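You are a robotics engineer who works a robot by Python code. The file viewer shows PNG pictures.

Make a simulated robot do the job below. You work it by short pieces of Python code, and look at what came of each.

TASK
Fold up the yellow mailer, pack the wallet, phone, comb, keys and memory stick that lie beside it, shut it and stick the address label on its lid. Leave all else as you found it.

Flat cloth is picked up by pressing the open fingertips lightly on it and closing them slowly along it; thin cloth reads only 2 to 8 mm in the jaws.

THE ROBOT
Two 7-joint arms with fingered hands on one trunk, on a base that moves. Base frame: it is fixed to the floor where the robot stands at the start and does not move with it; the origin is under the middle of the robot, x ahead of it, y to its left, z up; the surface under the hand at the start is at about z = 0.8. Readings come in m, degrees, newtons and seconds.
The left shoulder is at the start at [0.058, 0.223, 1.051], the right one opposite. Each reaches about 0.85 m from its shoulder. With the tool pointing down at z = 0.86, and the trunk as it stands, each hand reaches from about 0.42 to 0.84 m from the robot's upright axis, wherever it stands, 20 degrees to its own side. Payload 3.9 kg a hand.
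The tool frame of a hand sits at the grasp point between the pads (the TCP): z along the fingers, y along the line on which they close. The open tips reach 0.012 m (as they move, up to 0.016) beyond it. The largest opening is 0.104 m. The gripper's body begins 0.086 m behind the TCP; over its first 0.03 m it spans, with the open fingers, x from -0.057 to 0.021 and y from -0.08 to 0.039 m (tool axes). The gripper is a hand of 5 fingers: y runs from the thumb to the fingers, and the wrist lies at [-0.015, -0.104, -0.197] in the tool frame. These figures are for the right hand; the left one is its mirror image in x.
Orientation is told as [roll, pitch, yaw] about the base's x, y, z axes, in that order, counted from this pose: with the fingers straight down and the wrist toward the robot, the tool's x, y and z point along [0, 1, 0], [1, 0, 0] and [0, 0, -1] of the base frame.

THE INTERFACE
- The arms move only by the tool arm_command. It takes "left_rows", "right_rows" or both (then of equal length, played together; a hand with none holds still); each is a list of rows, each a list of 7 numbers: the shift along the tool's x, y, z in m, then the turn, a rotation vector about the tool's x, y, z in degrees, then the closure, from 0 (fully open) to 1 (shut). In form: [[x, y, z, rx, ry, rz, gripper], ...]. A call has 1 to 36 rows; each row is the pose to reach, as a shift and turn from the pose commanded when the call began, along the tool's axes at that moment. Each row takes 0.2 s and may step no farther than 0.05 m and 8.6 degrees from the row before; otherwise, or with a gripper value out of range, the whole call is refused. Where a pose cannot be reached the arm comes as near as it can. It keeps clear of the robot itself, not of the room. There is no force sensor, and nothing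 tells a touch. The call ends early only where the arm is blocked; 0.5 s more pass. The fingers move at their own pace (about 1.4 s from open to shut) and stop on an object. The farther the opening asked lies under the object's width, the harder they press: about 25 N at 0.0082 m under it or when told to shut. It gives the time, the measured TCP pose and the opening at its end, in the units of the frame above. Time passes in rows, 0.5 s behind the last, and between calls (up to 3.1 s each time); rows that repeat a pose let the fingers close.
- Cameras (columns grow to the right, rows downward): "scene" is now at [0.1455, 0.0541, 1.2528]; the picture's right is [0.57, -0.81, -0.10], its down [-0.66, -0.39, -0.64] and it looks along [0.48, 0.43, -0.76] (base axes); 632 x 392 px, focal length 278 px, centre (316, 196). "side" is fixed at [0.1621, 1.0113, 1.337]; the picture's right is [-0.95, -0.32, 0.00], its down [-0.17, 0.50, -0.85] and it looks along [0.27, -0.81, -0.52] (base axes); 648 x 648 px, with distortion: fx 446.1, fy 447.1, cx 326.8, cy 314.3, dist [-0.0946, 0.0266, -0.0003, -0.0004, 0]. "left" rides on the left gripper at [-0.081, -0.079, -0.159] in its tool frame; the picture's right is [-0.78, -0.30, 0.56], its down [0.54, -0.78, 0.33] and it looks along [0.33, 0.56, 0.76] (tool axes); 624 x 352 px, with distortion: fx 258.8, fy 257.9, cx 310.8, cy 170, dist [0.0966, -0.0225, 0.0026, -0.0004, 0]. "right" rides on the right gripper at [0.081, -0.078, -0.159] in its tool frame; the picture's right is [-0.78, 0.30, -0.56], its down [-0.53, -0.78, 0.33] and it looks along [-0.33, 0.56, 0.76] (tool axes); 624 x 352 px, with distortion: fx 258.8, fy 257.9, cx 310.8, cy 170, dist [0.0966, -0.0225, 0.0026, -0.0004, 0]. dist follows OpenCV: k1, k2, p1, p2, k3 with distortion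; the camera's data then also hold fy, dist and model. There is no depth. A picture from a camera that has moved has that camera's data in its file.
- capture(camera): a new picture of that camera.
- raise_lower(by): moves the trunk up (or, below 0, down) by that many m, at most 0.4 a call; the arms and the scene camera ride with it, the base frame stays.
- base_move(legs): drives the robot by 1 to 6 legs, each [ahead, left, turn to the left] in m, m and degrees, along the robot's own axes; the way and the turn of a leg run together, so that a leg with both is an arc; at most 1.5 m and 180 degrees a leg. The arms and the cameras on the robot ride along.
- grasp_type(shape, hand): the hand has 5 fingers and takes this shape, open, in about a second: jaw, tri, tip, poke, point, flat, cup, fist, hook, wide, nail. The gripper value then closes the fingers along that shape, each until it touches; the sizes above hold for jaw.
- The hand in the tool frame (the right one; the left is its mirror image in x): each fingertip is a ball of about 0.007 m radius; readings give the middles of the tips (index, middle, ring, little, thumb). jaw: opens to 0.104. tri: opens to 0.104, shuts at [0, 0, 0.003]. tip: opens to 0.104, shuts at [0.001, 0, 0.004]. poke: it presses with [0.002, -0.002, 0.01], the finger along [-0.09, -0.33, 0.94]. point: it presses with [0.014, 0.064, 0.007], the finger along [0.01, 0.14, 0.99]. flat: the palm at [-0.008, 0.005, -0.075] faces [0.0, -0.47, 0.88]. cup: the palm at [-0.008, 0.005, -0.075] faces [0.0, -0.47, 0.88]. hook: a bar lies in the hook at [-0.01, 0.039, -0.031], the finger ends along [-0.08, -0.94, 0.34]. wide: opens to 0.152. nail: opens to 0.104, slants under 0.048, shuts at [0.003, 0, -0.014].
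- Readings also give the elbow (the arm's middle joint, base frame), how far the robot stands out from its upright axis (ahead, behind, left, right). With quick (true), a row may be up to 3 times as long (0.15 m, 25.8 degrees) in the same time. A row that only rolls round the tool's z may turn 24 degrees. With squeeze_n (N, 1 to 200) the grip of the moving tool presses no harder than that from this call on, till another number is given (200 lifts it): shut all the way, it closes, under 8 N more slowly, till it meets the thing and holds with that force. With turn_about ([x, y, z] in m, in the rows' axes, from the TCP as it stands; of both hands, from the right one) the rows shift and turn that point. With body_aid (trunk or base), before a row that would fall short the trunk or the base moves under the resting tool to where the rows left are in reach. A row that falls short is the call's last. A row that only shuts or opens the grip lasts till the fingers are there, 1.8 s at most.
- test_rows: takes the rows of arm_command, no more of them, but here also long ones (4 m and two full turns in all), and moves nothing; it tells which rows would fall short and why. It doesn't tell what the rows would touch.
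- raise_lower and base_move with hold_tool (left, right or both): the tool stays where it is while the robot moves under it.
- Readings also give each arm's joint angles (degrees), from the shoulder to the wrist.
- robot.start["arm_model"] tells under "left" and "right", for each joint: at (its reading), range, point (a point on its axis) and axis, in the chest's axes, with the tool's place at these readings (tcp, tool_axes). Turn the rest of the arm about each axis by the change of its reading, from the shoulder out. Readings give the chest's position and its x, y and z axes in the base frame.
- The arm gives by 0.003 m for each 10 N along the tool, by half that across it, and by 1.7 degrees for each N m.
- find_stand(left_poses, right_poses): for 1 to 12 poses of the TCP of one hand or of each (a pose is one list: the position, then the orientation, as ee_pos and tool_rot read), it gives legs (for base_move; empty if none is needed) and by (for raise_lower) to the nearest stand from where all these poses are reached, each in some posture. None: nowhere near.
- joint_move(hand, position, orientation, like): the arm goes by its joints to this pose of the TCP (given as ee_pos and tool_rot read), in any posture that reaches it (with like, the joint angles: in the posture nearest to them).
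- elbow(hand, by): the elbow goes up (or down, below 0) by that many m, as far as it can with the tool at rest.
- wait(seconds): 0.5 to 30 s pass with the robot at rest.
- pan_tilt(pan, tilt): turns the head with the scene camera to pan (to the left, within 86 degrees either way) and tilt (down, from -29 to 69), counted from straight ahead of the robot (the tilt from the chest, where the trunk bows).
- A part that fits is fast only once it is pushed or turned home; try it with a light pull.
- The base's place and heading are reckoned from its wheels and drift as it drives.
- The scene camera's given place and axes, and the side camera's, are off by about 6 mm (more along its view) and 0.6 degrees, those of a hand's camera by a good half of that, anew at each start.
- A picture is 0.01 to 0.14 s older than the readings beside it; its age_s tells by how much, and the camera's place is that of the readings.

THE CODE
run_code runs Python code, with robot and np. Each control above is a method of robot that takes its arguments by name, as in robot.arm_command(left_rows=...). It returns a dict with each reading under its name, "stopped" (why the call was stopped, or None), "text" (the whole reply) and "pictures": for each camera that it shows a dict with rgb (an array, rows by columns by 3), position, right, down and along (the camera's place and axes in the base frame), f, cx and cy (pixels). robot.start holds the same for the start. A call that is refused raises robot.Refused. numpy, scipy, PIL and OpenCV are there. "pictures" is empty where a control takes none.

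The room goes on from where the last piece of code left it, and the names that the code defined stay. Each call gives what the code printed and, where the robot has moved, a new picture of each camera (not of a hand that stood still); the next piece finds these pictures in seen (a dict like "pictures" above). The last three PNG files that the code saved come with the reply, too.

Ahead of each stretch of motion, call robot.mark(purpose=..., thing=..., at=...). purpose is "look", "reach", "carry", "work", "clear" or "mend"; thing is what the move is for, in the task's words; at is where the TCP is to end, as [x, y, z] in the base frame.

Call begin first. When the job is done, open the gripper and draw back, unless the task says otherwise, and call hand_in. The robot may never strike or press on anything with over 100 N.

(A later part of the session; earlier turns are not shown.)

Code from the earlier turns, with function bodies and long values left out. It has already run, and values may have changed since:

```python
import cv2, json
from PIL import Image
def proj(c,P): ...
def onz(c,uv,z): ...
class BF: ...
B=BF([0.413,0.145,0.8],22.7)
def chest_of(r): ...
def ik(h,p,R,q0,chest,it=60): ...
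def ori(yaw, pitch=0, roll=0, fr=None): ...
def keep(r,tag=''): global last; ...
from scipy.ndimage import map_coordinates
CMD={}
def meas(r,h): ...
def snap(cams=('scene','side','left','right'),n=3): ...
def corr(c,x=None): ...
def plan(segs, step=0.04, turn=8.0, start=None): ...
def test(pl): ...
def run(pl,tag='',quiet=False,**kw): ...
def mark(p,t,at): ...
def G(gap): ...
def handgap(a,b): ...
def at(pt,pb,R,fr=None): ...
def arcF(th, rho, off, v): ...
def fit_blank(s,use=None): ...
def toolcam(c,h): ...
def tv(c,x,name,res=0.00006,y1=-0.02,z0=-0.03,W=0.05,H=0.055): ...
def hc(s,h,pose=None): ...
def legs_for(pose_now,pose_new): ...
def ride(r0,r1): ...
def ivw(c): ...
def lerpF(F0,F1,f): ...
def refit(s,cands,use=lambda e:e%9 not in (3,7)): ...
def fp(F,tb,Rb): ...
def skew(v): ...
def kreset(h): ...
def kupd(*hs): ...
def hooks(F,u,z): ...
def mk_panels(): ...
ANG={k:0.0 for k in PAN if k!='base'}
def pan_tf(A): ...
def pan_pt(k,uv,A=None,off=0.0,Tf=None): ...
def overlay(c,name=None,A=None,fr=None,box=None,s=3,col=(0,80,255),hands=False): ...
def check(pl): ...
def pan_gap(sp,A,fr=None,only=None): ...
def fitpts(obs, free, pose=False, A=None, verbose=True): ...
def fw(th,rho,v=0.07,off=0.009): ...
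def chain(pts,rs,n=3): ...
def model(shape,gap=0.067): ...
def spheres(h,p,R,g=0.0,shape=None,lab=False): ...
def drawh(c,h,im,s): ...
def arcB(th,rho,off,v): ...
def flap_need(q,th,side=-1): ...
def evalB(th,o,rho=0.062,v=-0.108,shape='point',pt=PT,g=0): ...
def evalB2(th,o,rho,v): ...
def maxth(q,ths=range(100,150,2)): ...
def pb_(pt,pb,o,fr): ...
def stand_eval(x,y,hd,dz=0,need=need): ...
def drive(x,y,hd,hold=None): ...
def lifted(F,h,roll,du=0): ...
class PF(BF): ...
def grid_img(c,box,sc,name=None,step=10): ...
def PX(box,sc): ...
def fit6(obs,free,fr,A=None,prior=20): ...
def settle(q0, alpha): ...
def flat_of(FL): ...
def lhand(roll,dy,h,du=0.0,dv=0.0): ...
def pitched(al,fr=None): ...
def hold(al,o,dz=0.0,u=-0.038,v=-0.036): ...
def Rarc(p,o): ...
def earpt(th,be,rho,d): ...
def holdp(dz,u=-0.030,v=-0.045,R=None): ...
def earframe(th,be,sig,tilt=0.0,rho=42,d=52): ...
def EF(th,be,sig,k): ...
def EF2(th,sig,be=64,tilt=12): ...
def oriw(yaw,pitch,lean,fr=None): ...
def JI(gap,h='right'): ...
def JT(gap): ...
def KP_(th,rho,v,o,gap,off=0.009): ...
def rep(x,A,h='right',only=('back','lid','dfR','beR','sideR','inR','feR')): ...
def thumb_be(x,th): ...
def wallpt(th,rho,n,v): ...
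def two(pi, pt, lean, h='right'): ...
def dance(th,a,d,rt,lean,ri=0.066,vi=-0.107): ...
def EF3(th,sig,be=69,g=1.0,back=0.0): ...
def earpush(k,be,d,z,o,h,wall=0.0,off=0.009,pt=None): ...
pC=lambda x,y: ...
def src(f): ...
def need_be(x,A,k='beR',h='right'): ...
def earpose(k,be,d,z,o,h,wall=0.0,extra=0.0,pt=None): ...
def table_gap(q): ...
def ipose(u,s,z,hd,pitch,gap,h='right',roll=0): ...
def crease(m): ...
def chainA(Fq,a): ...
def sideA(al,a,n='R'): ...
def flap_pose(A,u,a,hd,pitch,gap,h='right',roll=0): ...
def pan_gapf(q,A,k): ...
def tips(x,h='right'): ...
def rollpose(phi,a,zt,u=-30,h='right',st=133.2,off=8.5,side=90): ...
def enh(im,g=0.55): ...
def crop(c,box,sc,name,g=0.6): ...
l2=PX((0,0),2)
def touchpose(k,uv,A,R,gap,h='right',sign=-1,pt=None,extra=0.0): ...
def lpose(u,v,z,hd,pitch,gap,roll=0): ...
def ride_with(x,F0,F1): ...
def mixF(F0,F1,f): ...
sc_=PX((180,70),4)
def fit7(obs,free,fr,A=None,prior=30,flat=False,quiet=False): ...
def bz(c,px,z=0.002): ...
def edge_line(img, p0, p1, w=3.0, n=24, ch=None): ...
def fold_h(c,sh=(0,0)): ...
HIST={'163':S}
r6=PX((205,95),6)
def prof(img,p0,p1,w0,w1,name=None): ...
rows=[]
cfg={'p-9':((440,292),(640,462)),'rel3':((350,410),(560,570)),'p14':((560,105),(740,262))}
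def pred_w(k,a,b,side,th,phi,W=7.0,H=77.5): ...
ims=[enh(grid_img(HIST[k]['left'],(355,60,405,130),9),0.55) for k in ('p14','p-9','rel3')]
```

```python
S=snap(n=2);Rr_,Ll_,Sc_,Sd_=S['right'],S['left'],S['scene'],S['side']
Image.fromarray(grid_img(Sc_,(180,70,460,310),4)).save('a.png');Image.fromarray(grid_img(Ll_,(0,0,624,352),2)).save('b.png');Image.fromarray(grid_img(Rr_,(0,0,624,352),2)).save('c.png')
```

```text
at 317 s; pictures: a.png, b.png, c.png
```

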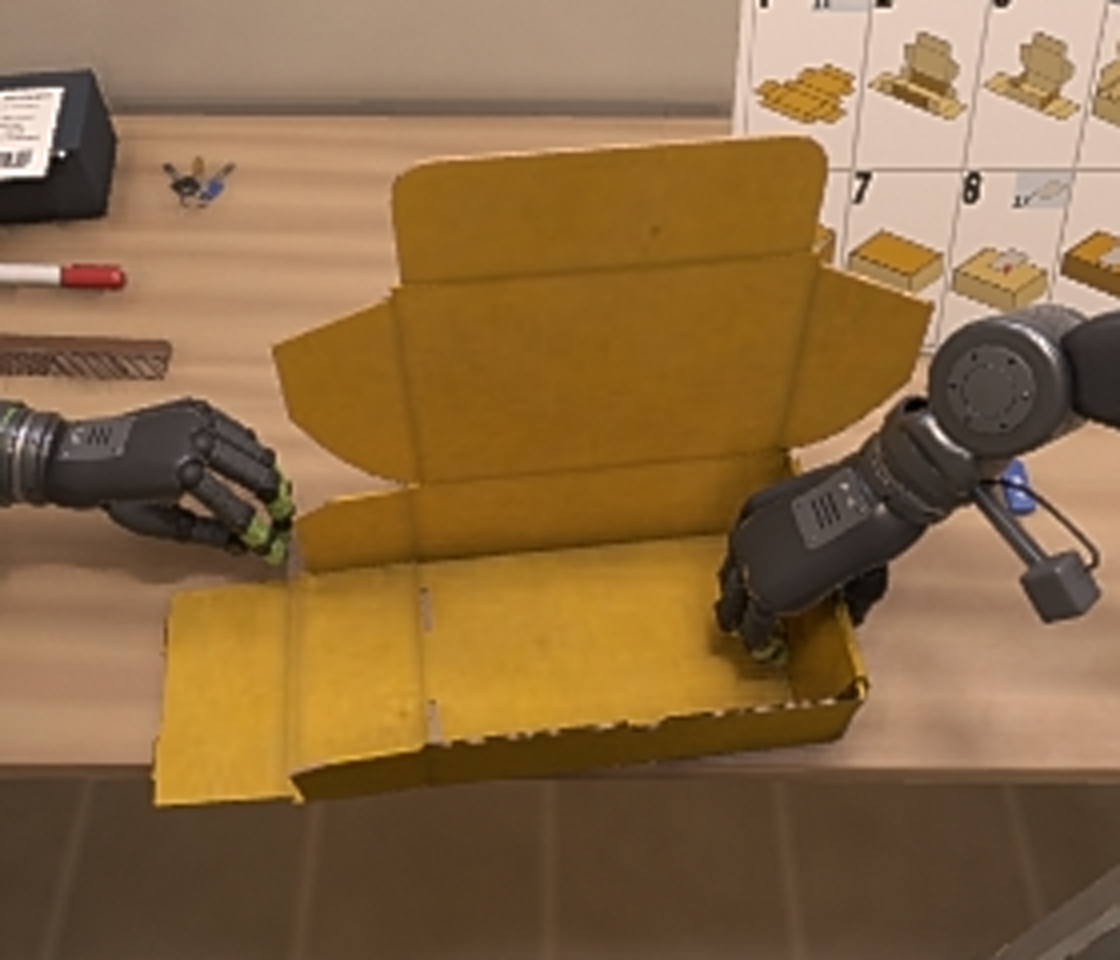

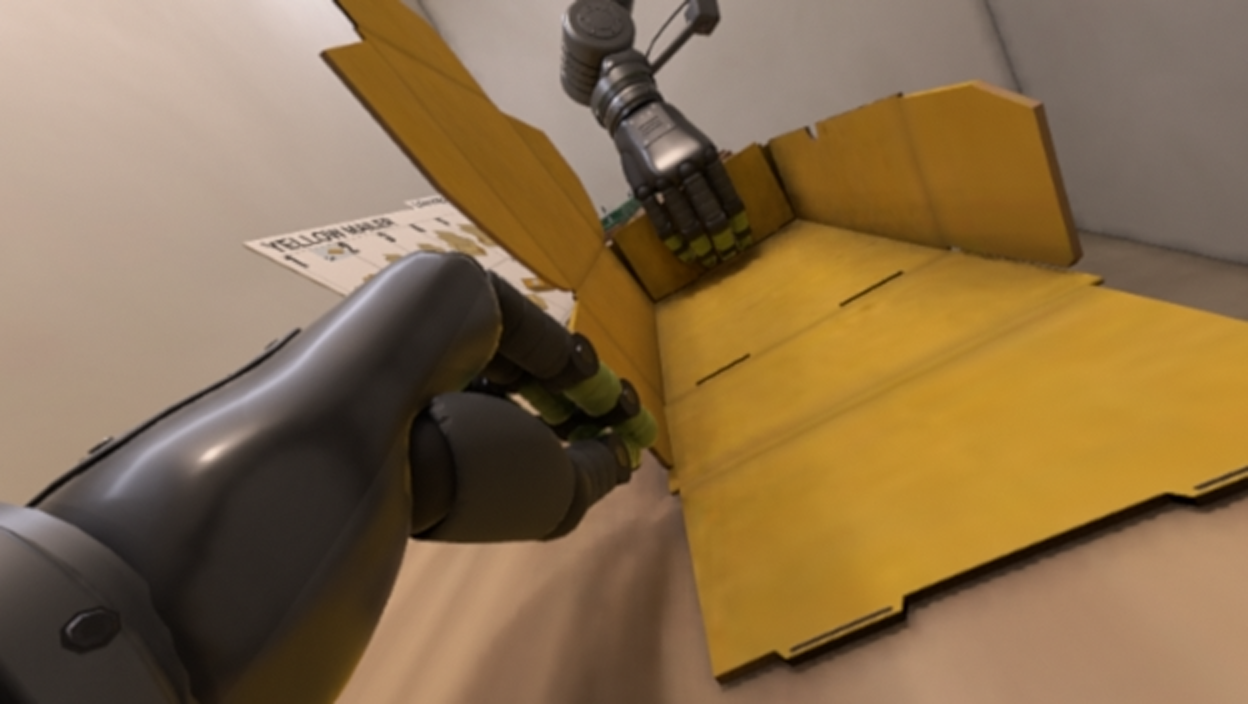

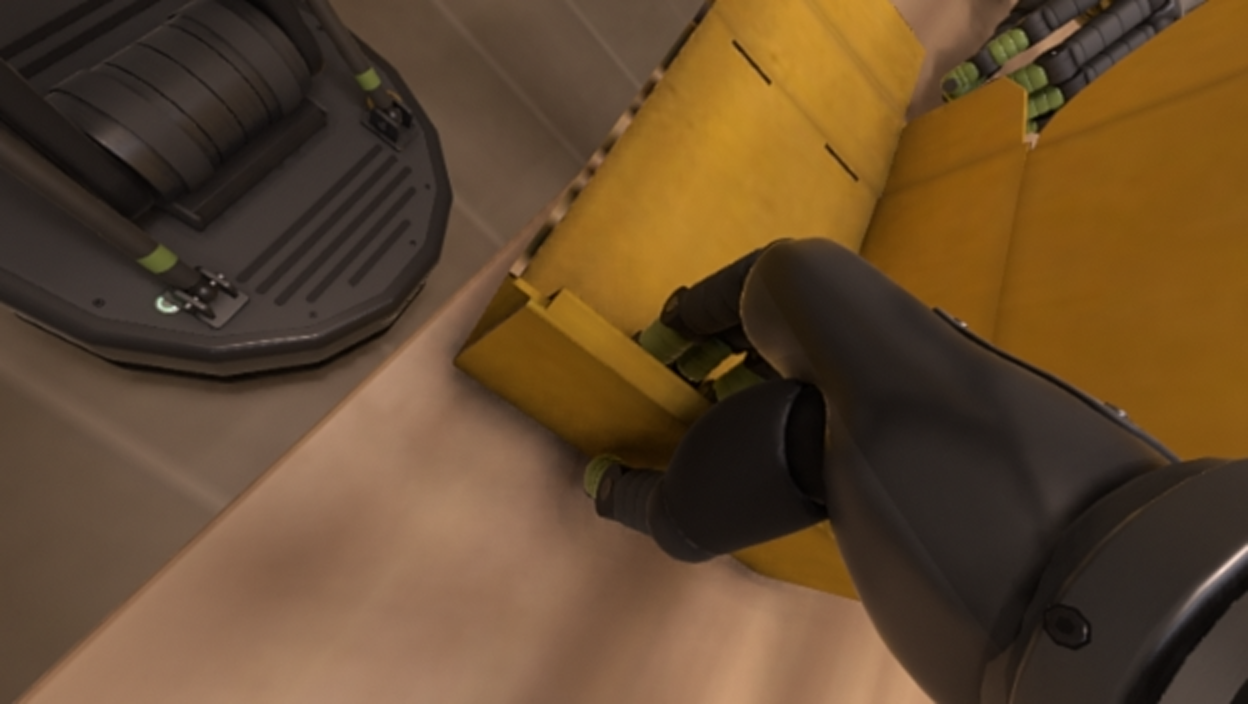

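```python
obs=[(Rr_,'sideR',(-79.5,-124),l2(454,362),-1),(Rr_,'sideR',(-79.5,-202.5),l2(530,303),0),(Rr_,'front',(-156,-122.5),l2(515,272)),(Rr_,'inL',(72.7,286),l2(925,52),1),(Rr_,'back',(157,122),l2(1028,140)),
(Sc_,'sideR',(-79.5,-124),sc_(843,738),-1),(Sc_,'inL',(-72.7,286),sc_(155,806),1),(Sc_,'inL',(72.7,286),sc_(173,596),1),(Sc_,'lid',(309,113),sc_(393,290)),(Sc_,'lid',(309,-113),sc_(822,250)),(Sc_,'back',(157,122),sc_(412,485)),(Sc_,'front',(-156,122.5),sc_(422,748)),(Sc_,'sideL',(-79.5,202.5),sc_(293,802)),(Sd_,'inL',(-72.7,286),(442,356))]
FLo,ALo=fit7(obs,['front','back','lid','sideR'],PF(B.c,B.R),A=dict(ANG,sideR=87,stripR=55,inR=108),flat=True)
Fo=flat_of(FLo);B.set(Fo.c,Fo.yaw);print(B.b(meas(last,'right')[0])*1000,tips(CMD['left'],'left'),tips(CMD['right']))
ANG.update(front=ALo['front'],back=ALo['back'],lid=ALo['lid'],sideR=87,stripR=55,inR=108)
ch=chest_of(last);qL=last['left_joint angles'];qR=spheres('right',*CMD['right'])
for hd,pt,v in [(-70,35,-120),(-60,30,-115),(-50,25,-110),(-40,20,-105),(-60,15,-115),(-80,35,-120)]:
    R=ori(hd,pt,0);x=touchpose('front',(-135,v),dict(ANG,front=91),R,0,h='left');q,lab=spheres('left',*x,lab=True);g=pan_gap(q,dict(ANG,front=91),only=['front'])['front']
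    qq,e,m,pts=ik('left',*x[:2],[20,30,-45,110,40,-70,-20],ch,80)
    print(hd,pt,*tips(x,'left'),'contact',np.round(B.b(q[g[1],:3])*1000),'gapR %.3f'%handgap(q,qR),'ik',round(e,4),round(m),np.round(qq),'wx',np.round(ch[1].T@(pts[5]-ch[0]),2))
```

```text
T [338.3785 -54.5622   0.4353] rpy [-0.1  0.  17.7] {'front': '84.7±0.7', 'back': '85.2±1.1', 'lid': '-2.7±2.0', 'sideR': '88.5±0.7'} res [0.8 0.3 2.3 0.3 0.2 2.6 0.6 0.4 0.6 2.8 1.8 0.9 0.5 1.2]
[ -17.7291 -117.4747   21.    ] (array([ 75., 208.,  36.]), array([ 82., 218.,  27.])) (array([-25., -98.,  13.]), array([ -16., -140.,   21.]))
-70 35 [-129. -120.   58.] [-127. -106.   50.] contact [-86. -94.  72.] gapR 0.039 ik 0.0 30 [  8.   7. -60. 102.  30. -29. -20.] wx [ 0.24 -0.02 -0.29]
-60 30 [-124. -115.   58.] [-125. -100.   51.] contact [-86. -83.  73.] gapR 0.037 ik 0.0 27 [  3.   4. -59. 106.   7. -37.  -2.] wx [ 0.22 -0.03 -0.27]
-50 25 [-119. -110.   57.] [-123.  -95.   52.] contact [-86. -73.  74.] gapR 0.034 ik 0.0 23 [  1.  -0. -60. 107. -10. -46.  12.] wx [ 0.2  -0.05 -0.26]
-40 20 [-113. -105.   57.] [-120.  -91.   53.] contact [-85. -65.  83.] gapR 0.032 ik 0.0 19 [  0.  -4. -62. 106. -22. -56.  23.] wx [ 0.19 -0.08 -0.24]
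-60 15 [-126. -115.   58.] [-128.  -99.   55.] contact [-86. -86.  75.] gapR 0.033 ik 0.0 23 [ 13.  -0. -64. 106.   6. -59.   7.] wx [ 0.23 -0.06 -0.23]
-80 35 [-132. -120.   58.] [-129. -106.   50.] contact [ -86. -101.   72.] gapR 0.039 ik 0.0 32 [ 16.   9. -62.  99.  52. -31. -36.] wx [ 0.28 -0.01 -0.29]
at 317 s; pictures: none, as the robot has not moved
```

```python
pinch_w=B.w([-0.017,-0.120,0]);Bt=BF([0,0,0],21.8);Bt=BF(pinch_w-Bt.R@[-0.017,-0.120,0],21.8);Bcur=BF(B.c.copy(),B.yaw)
B.set(Bt.c,Bt.yaw)
for roll in (10,15,20,25):
  for z in (30,24,18):
    x=(B.w([-0.020,-0.1205,z/1000]),ori(90,-2,roll),G(0.006))
    q,lab=spheres('right',*x,lab=True);qb=B.b(q[:,:3])*1000;r_=q[:,3]*1000
    m=np.isin(lab,['palm']);d=np.hypot(qb[:,1]+119,qb[:,2]-79.5)-r_;i=np.argmin(np.where(m,d,99))
    print(roll,z,'palm gap to 79.5: %.0f at u=%.0f'%(d[i],qb[i,0]),'lowest %.0f'%((qb[:,2]-r_).min()),rep(x,dict(ANG,back=91,lid=2),only=('front','back','lid','dfR')))
B.set(Bcur.c,Bcur.yaw)
```

```text
10 30 palm gap to 79.5: 16 at u=31 lowest 16 low 16 fing | front 47in back 32fi lid 27fi dfR -3fl
10 24 palm gap to 79.5: 11 at u=32 lowest 10 low 10 fing | front 46in back 30fi lid 27fi dfR -3fl
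10 18 palm gap to 79.5: 5 at u=32 lowest 4 low 4 fing | front 45in back 29fi lid 27fi dfR -3wr
15 30 palm gap to 79.5: 12 at u=38 lowest 15 low 15 fing | front 46in back 25fi lid 21fi dfR -15fl
15 24 palm gap to 79.5: 6 at u=38 lowest 9 low 9 fing | front 46in back 23fi lid 21fi dfR -15fl
15 18 palm gap to 79.5: 1 at u=38 lowest 3 low 3 fing | front 45in back 22fi lid 22fi dfR -14fl
20 30 palm gap to 79.5: 7 at u=44 lowest 13 low 13 fing | front 46in back 18fi lid 16fi dfR -24fl
20 24 palm gap to 79.5: 1 at u=44 lowest 7 low 7 fing | front 46in back 17fi lid 16fi dfR -24fl
20 18 palm gap to 79.5: -4 at u=45 lowest 1 low 1 fing | front 45in back 16fi lid 16fi dfR -23fl
25 30 palm gap to 79.5: 1 at u=50 lowest 10 low 10 fing | front 46in back 12fi lid 11pa dfR -31fl
25 24 palm gap to 79.5: -4 at u=51 lowest 4 low 4 fing | front 46in back 11fi lid 11pa dfR -31fl
25 18 palm gap to 79.5: -10 at u=51 lowest -2 low -2 fing | front 45in back 12fi lid 11pa dfR -30fl
at 317 s; pictures: none, as the robot has not moved
```

```python
Rl_=ori(-96,48,-12)
l0=lpose(100,205,62,-98,44,0,-8);b0=touchpose('lid',(200,100),ANG,Rl_,0,h='left',extra=10);l1_=(b0[0]+B.R@[0.008,0.045,-0.015],b0[1],1.0)
onlyL=('back','lid','dfL','beL')
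for x in plan([dict(left=l0),dict(left=l1_),dict(left=b0)])['left']: print(*tips(x,'left'),rep(x,ANG,'left',only=onlyL))
B.set(Bt.c,Bt.yaw);Aup=dict(ANG,back=91,lid=2)
b2=touchpose('lid',(200,100),Aup,ori(-96,48,-12),0,h='left');print(*tips(b2,'left'),rep(b2,Aup,'left',only=onlyL))
Q1=(B.w([-0.022,-0.117,0.036]),ori(90,-2,20),G(0.026));Q2=(B.w([-0.022,-0.1205,0.034]),ori(90,-2,20),1.0)
sA=[dict(left=l0,n=1),dict(left=l1_,right=Q1),dict(left=b0),dict(left=b2,step=0.01)];sB=[dict(right=Q2,n=3),dict(right=Q2,n=1)]
pl=plan(sA+sB);check(pl);t=test(pl)
if 'short' not in t['text']:
    mark('mend','back wall of the mailer',b2[0]);run(plan(sA),quiet=True)
    S=snap(n=1);overlay(S['scene'],'b.png',A=Aup,box=(180,70,460,310),s=4);overlay(S['side'],'a.png',A=Aup,box=(280,140,510,390),s=4)
```

```text
[100. 205.  62.] [108. 215.  52.] low 43 thumb | back 76in lid 86fi beL 10in dfL 34in
[109. 175.  83.] [116. 185.  72.] low 64 thumb | back 50in lid 58in beL 18in dfL 14in
[117. 145. 104.] [124. 154.  92.] low 84 thumb | back 38in lid 34in beL 34th dfL 20in
[113. 122. 111.] [120. 132. 100.] low 91 thumb | back 33th lid 17in beL 34th dfL 15in
[109. 100. 119.] [116. 109. 107.] low 99 thumb | back 33th lid 10in beL 37th dfL 11in
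[ 84. 100. 122.] [ 91. 109. 111.] low 102 thumb | back 25th lid 0in beL 30th dfL 6th
min hand gap 0.176 at row 10
TEST 15 left hand would fall short: row 1, 2, 3, 4, 5, 6 (row 1: the arm is stretched; short by 0.032 m and 4.0 degrees; another posture of the arm reaches the last pose; with body_aid the robot looks for a place from which the rows are in reach)
left fingertips at the last pose, as now bent (base frame): [[0.373, 0.135, 0.922], [0.391, 0.138, 0.919], [0.407, 0.142, 0.92], [0.422, 0.153, 0.927], [0.38, 0.141, 0.92]]
right fingertips at the last pose, as now bent (base frame): [[0.345, -0.098, 0.833], [0.36, -0.093, 0.827], [0.377, -0.09, 0.825], [0.393, -0.082, 0.833], [0.364, -0.129, 0.833]]
at 320 s; pictures: scene, right, side
```

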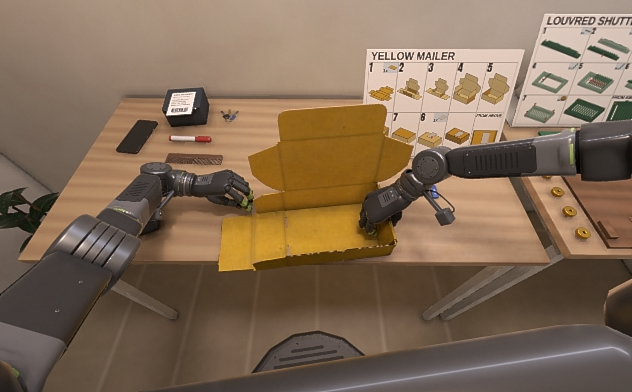

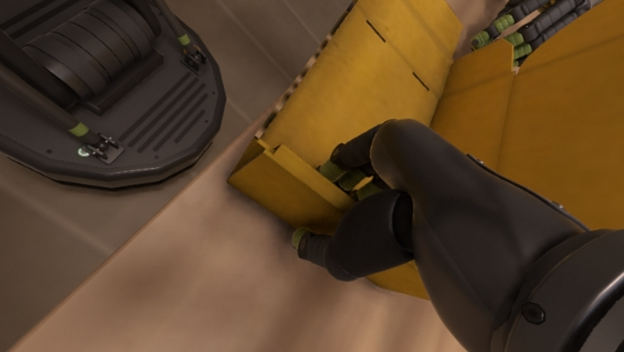

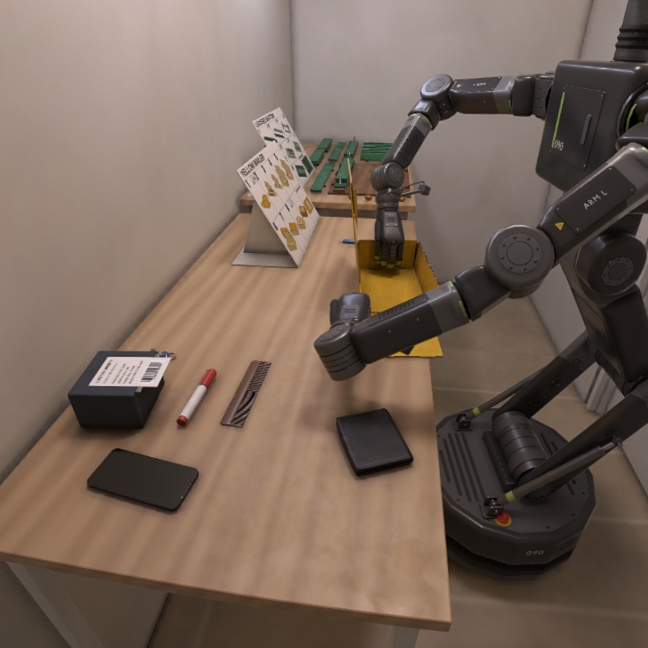

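```python
ok=None
for hd,pt,rl in [(-88,40,-4),(-84,35,-4),(-80,30,-4),(-75,30,0)]:
    B.set(Bcur.c,Bcur.yaw);Rl_=ori(hd,pt,rl)
    b0=touchpose('dfL',(215,128),ANG,Rl_,0,h='left',extra=9);l0=lpose(92,212,58,hd-4,pt+2,0,rl);l1_=(b0[0]+B.R@[0.0,0.055,-0.04],b0[1],1.0)
    gs=[min(v[0] for v in pan_gap(spheres('left',*x),ANG,only=list(onlyL)).values()) for x in plan([dict(left=l0,step=0.015),dict(left=l1_,step=0.015),dict(left=b0,step=0.015)])['left']]
    B.set(Bt.c,Bt.yaw);b2=touchpose('dfL',(215,128),dict(Aup,dfL=6),ori(hd-3,pt,rl),0,h='left')
    q,lab=spheres('left',*b2,lab=True);g=pan_gap(q,dict(Aup,dfL=6),only=['dfL'])['dfL']
    sA=[dict(left=l0,n=1),dict(left=l1_,right=Q1),dict(left=b0),dict(left=b2,step=0.01)]
    print(hd,gs,*tips(b2,'left'),np.round(B.b(q[g[1],:3])*1000));t=test(plan(sA+sB))
    if 'short' not in t['text']: ok=hd;break
```

```text
-88 [5, 9, 10, 18, 17, 18, 15, 13, 10, 9, 9] [ 81. 129. 137.] [ 87. 141. 128.] [ 81. 129. 137.]
TEST 16 every row is in reach
left fingertips at the last pose, as now bent (base frame): [[0.36, 0.16, 0.937], [0.377, 0.167, 0.936], [0.391, 0.174, 0.938], [0.404, 0.186, 0.948], [0.366, 0.168, 0.937]]
right fingertips at the last pose, as now bent (base frame): [[0.345, -0.098, 0.833], [0.36, -0.093, 0.827], [0.377, -0.09, 0.825], [0.393, -0.082, 0.833], [0.364, -0.129, 0.833]]
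at 322 s; pictures: scene, side
```

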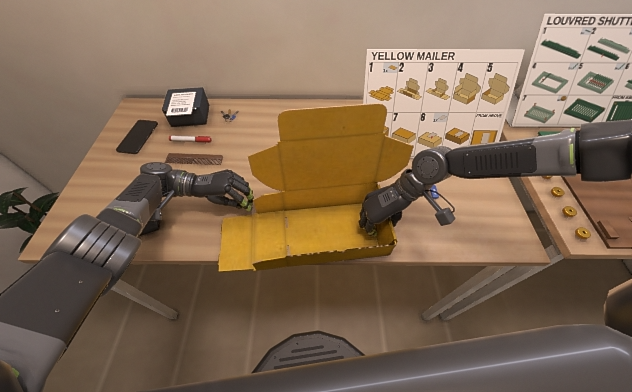

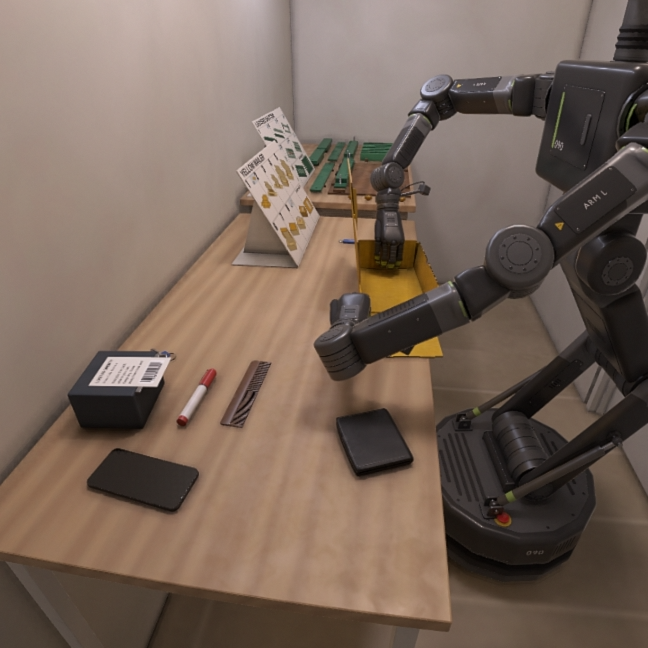

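```python
mark('mend','back wall of the mailer',b2[0]);run(plan(sA))
S=snap(n=1);overlay(S['scene'],'b.png',A=Aup,box=(180,70,460,310),s=4);overlay(S['side'],'a.png',A=Aup,box=(280,140,510,390),s=4);overlay(S['left'],'c.png',A=Aup,s=2)
```

```text
t 326.0 rows 12
  left box [ 87.1 137.8 136. ] err mm [-0.4  2.2  1.5] rot err 1.2 gap 0.0001 q [38.8, 29.4, -43.0, 75.6, 119.8, -64.3, -79.4]
  right box [ -22.5 -116.9   37.9] err mm [-0.5  0.1  1.9] rot err 0.2 gap 0.0256 q [79.0, 46.4, -115.5, 81.1, 133.7, -58.9, -74.9]
at 328 s; pictures: scene, right, left, side, b.png, a.png, c.png
```

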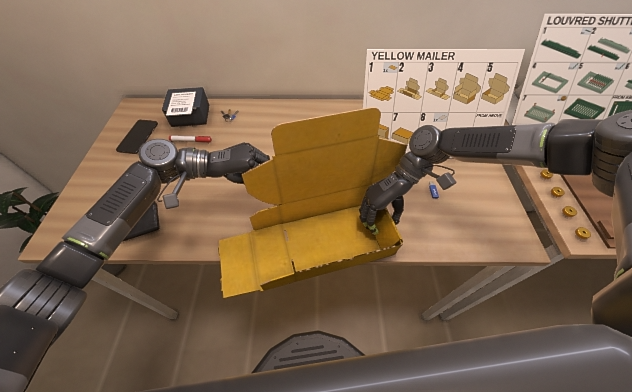

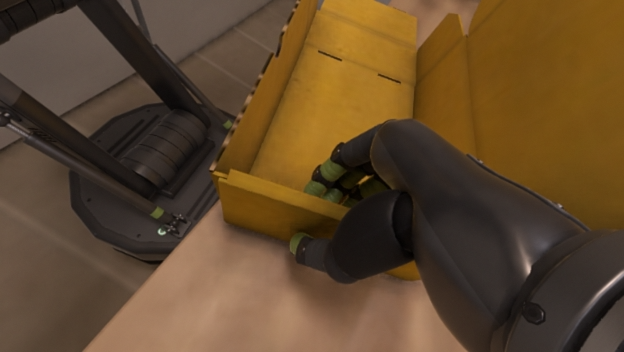

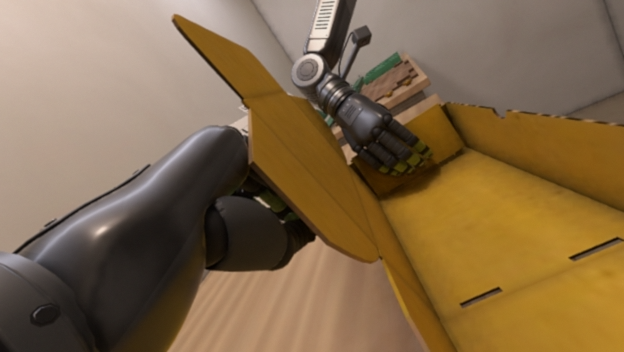

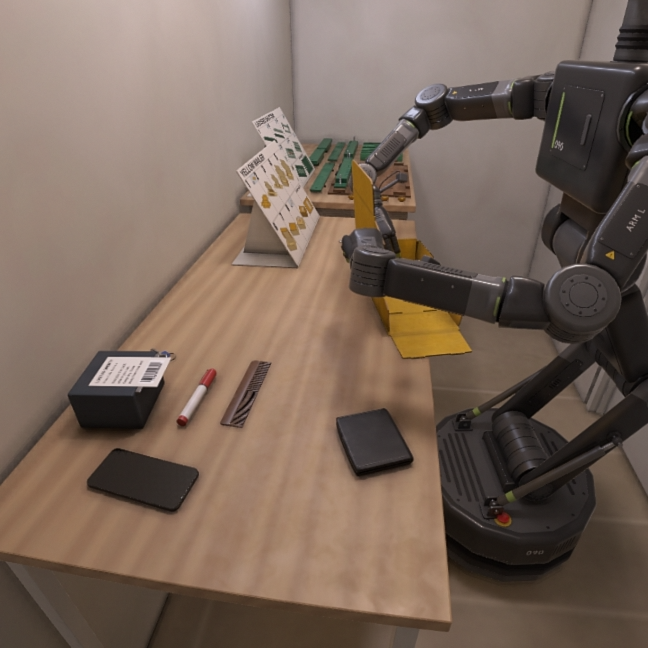

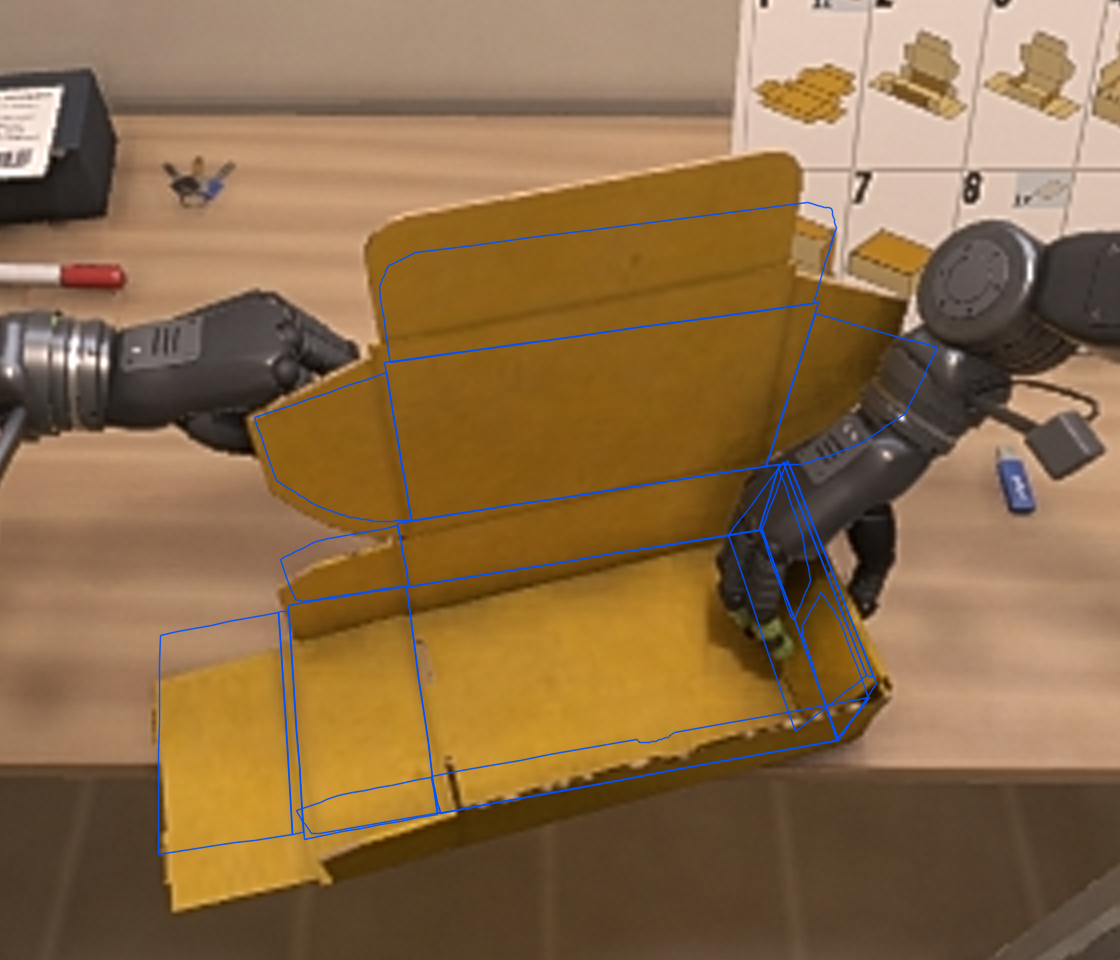

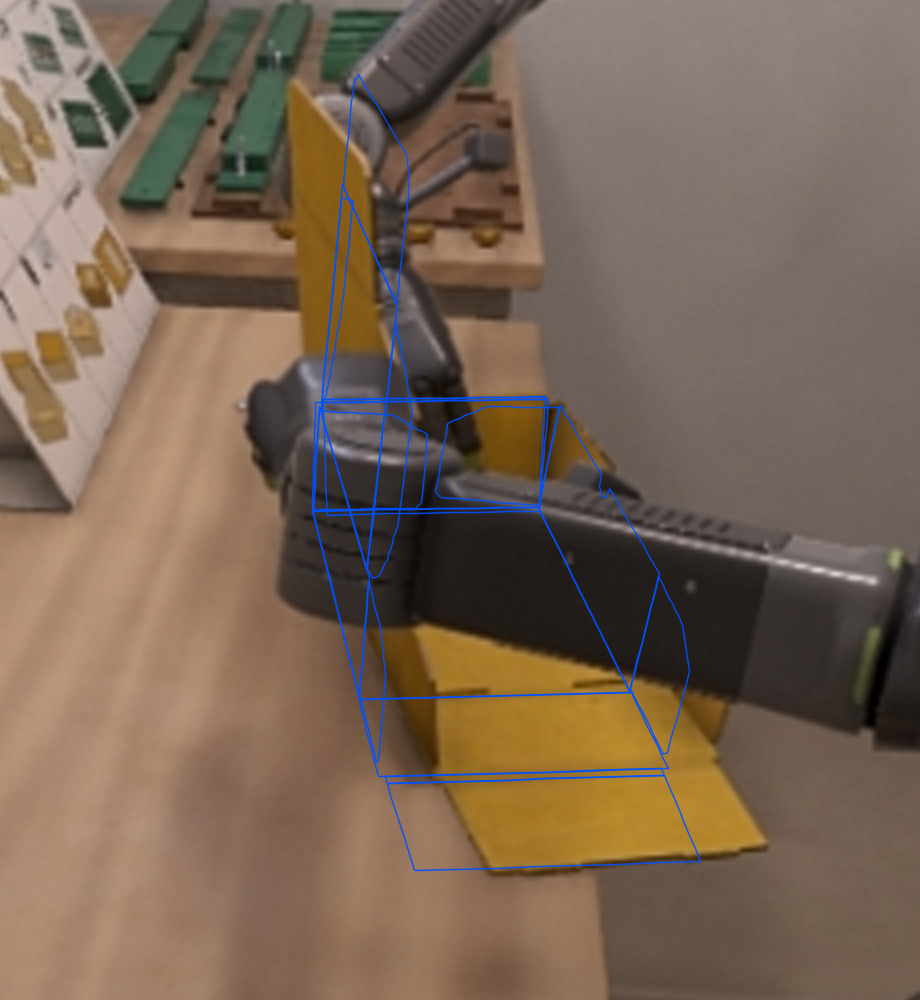

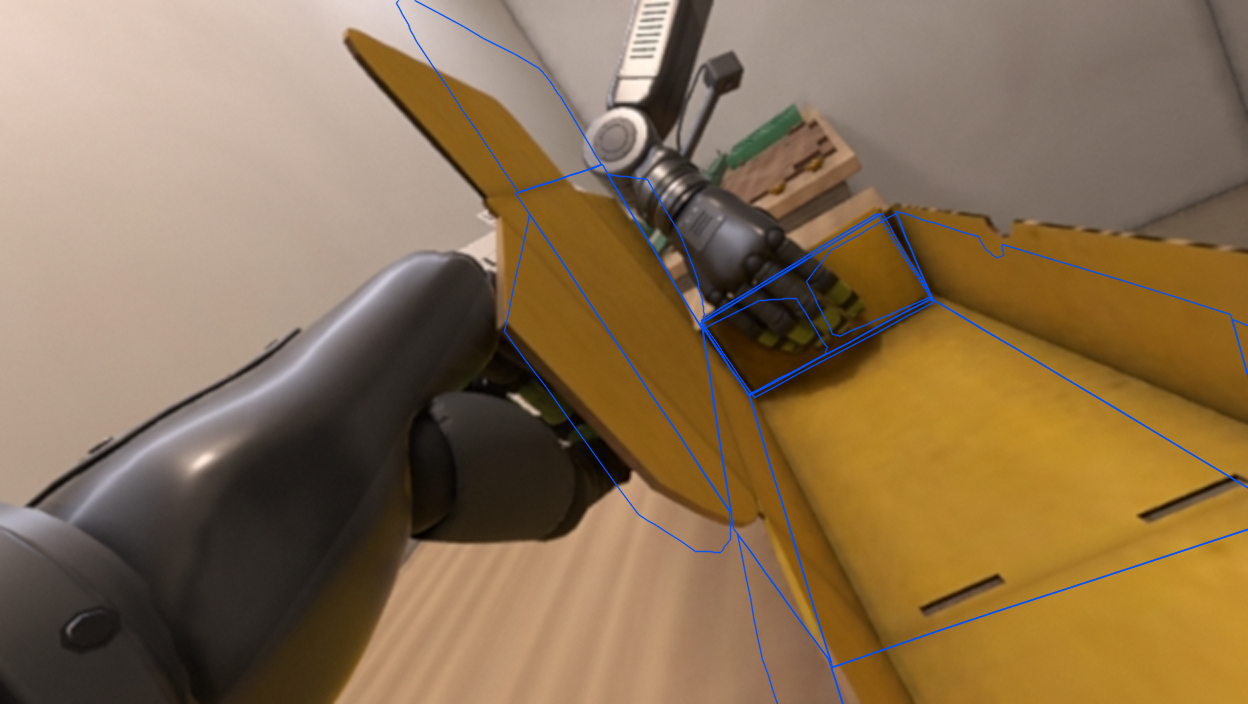

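```python
import inspect
S=snap()
crop(S['scene'],(180,70,480,350),4,'a.png',0.8)
crop(S['side'],(280,140,560,400),4,'b.png',0.8)
im=np.vstack([cv2.resize(enh(S[k]['rgb'],0.7),None,fx=2,fy=2,interpolation=cv2.INTER_CUBIC) for k in ('left','right')])
Image.fromarray(im).save('c.png')
```

```text
at 336 s; pictures: a.png, b.png, c.png
```

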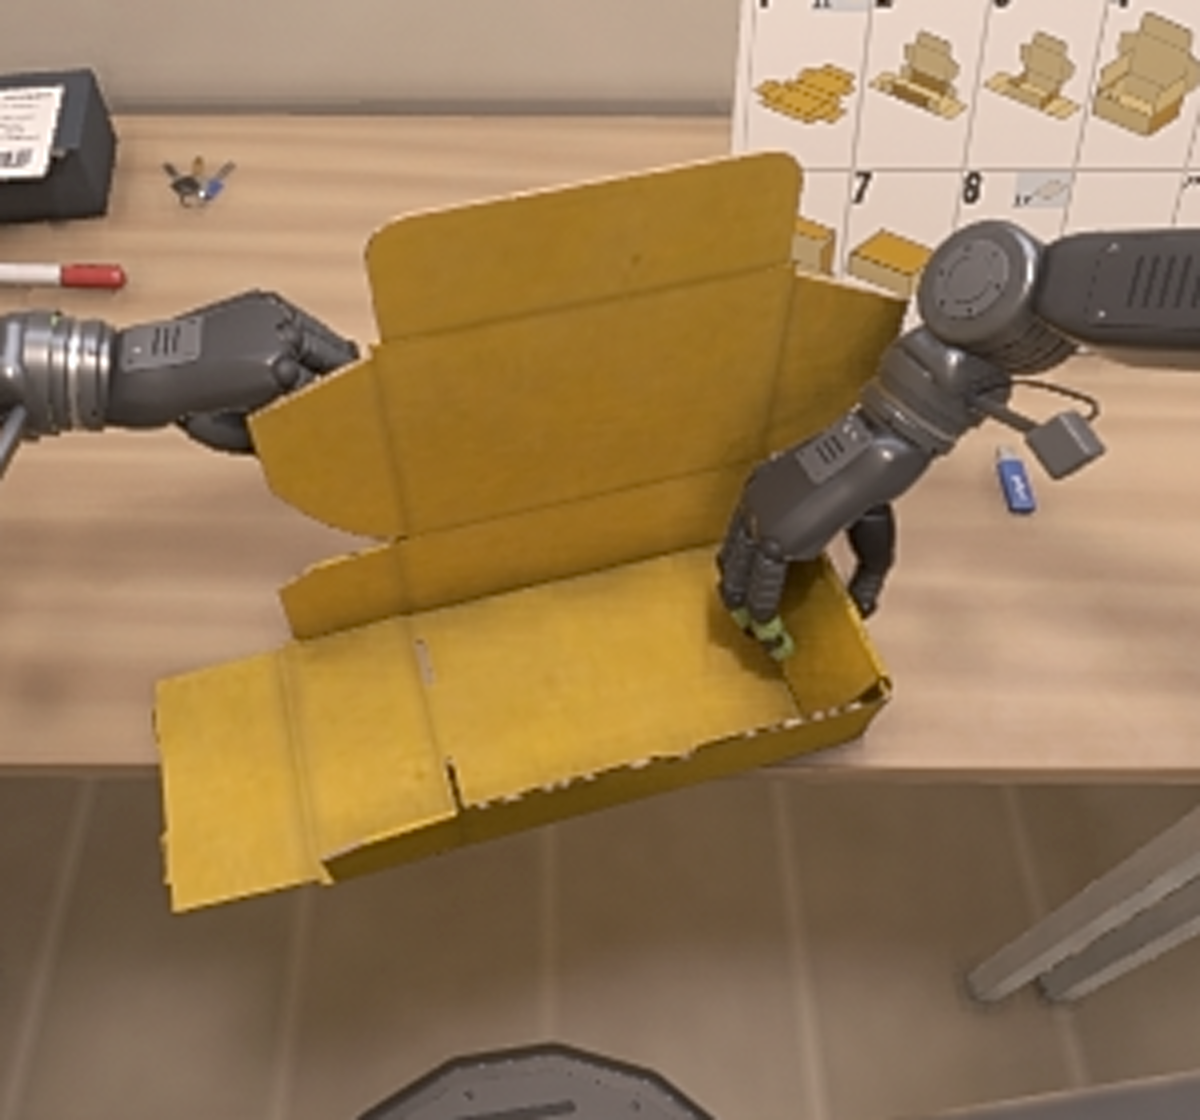

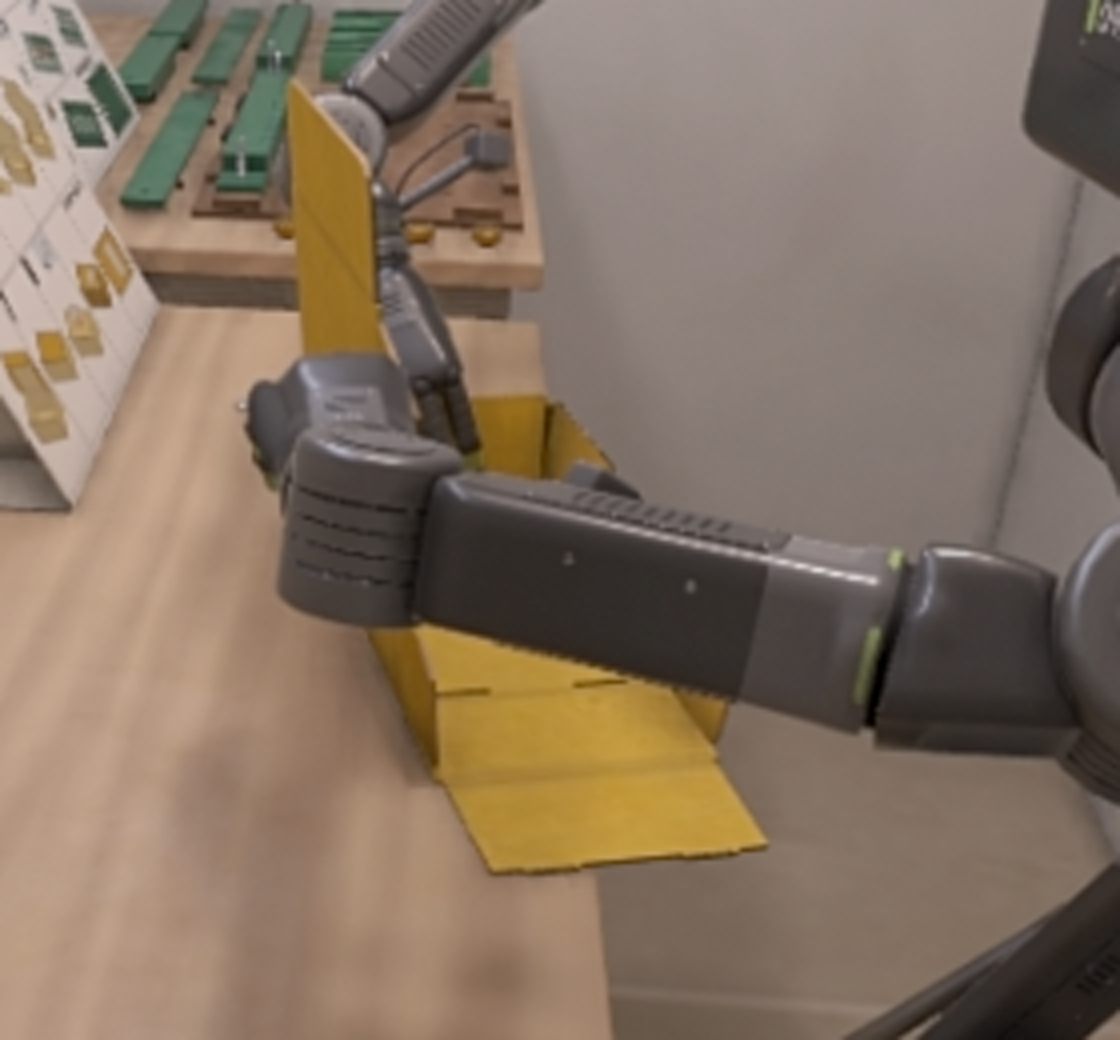

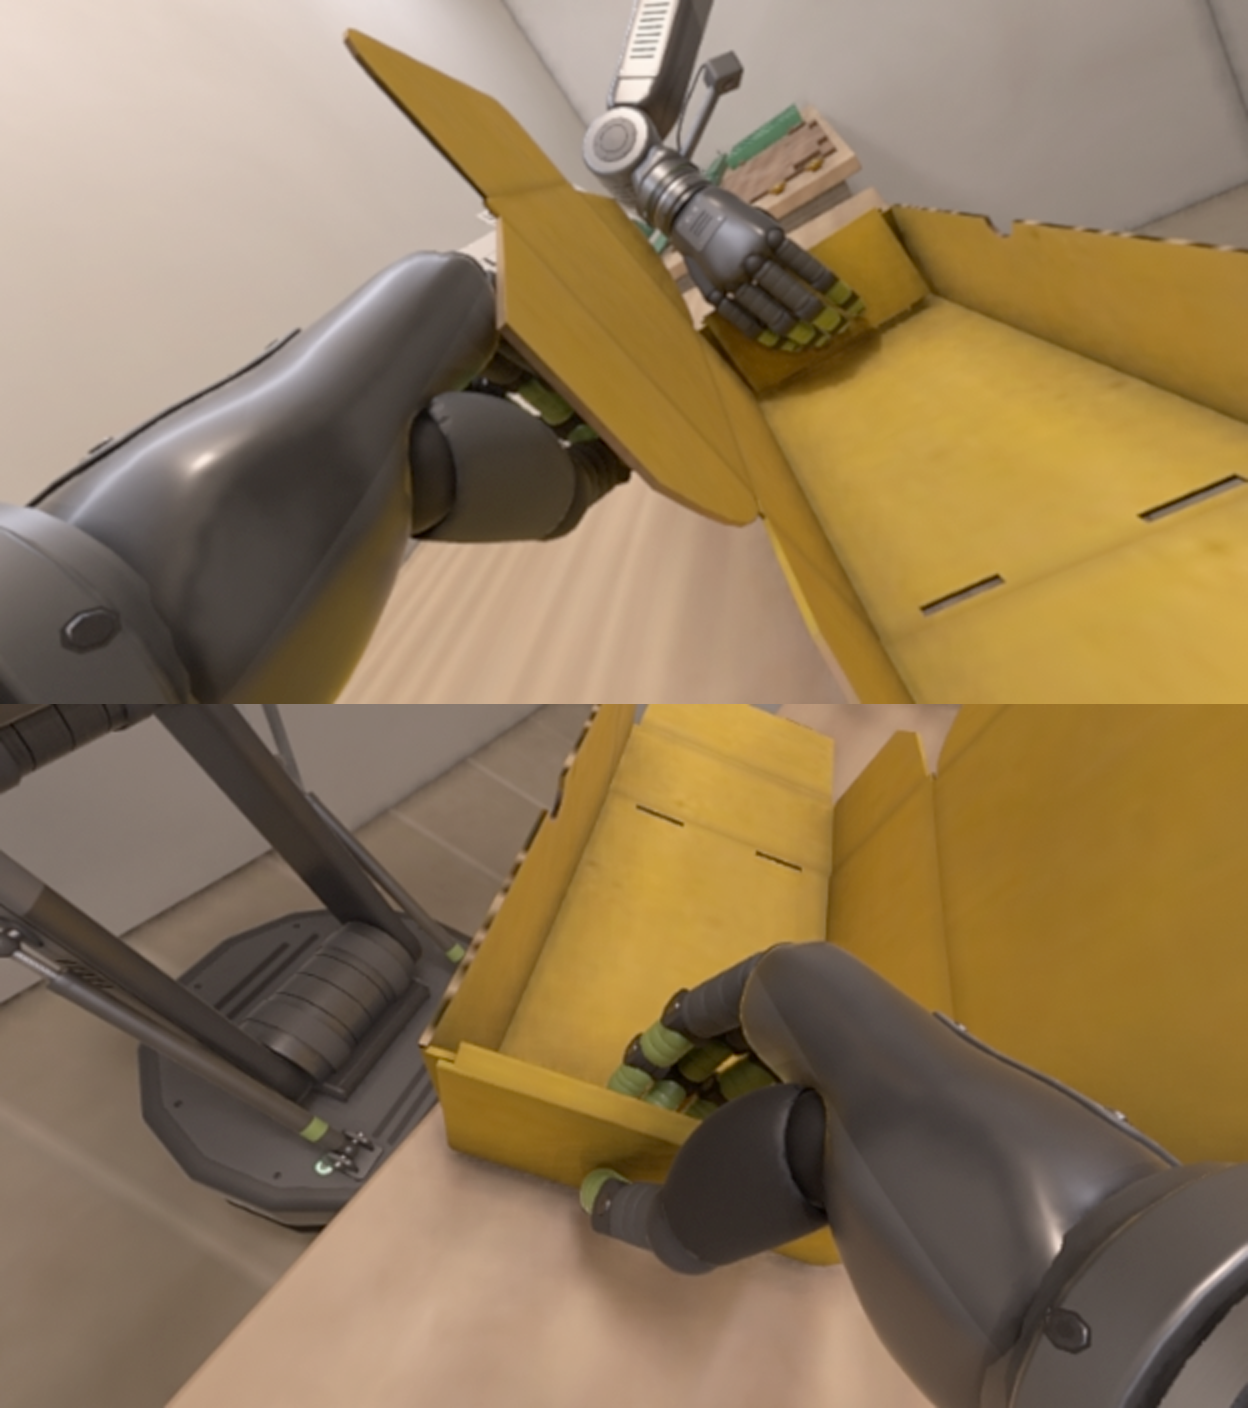

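```python
sc_=PX((180,70),4);sd=PX((280,140),4);l2=PX((0,0),2)
def r2(x,y): return l2(x,y-704)
obs=[(S['scene'],'inL',(-72.7,286),sc_(173,912)),(S['scene'],'inL',(72.7,286),sc_(156,681)),
(S['side'],'inL',(72.7,286),sd(490,872)),(S['side'],'inL',(-72.7,286),sd(768,846)),
(S['scene'],'base',(79,124),sc_(411,616)),
(S['scene'],'lid',(309,113),sc_(370,347)),(S['scene'],'lid',(309,-113),sc_(797,262)),
(S['scene'],'back',(157,113),sc_(402,538)),
(S['scene'],'front',(-156,122.5),sc_(460,808)),(S['scene'],'front',(-156,-122.5),sc_(889,697)),
(S['scene'],'base',(-79,-124),sc_(864,735),-1),
(S['right'],'base',(-79,-124),r2(447,1150),-1),
(S['right'],'base',(-28,119.3),r2(683,823)),(S['right'],'base',(28,119.3),r2(757,853)),
(S['left'],'base',(-28,119.3),l2(1142,515)),(S['left'],'base',(28,119.3),l2(1000,578)),
]
f,a=fit7(obs,['front','back','lid'],PF(B.c,B.R),A=dict(ANG,back=78),flat=True)
im=overlay(S['scene'],'a.png',A=a,fr=f,box=(180,70,480,350),s=4)
im=overlay(S['right'],'b.png',A=a,fr=f,s=2)
im=overlay(S['left'],'c.png',A=a,fr=f,s=2)
```

```text
T [318.4829 -62.9855   1.8382] rpy [ 0.   0.  26.7] {'front': '85.3±1.5', 'back': '84.2±2.5', 'lid': '-0.1±3.9'} res [1.8 0.9 2.  1.5 0.4 1.7 0.5 2.5 0.5 1.  1.6 0.1 3.  0.4 5.2 1.9]
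at 336 s; pictures: a.png, b.png, c.png
```

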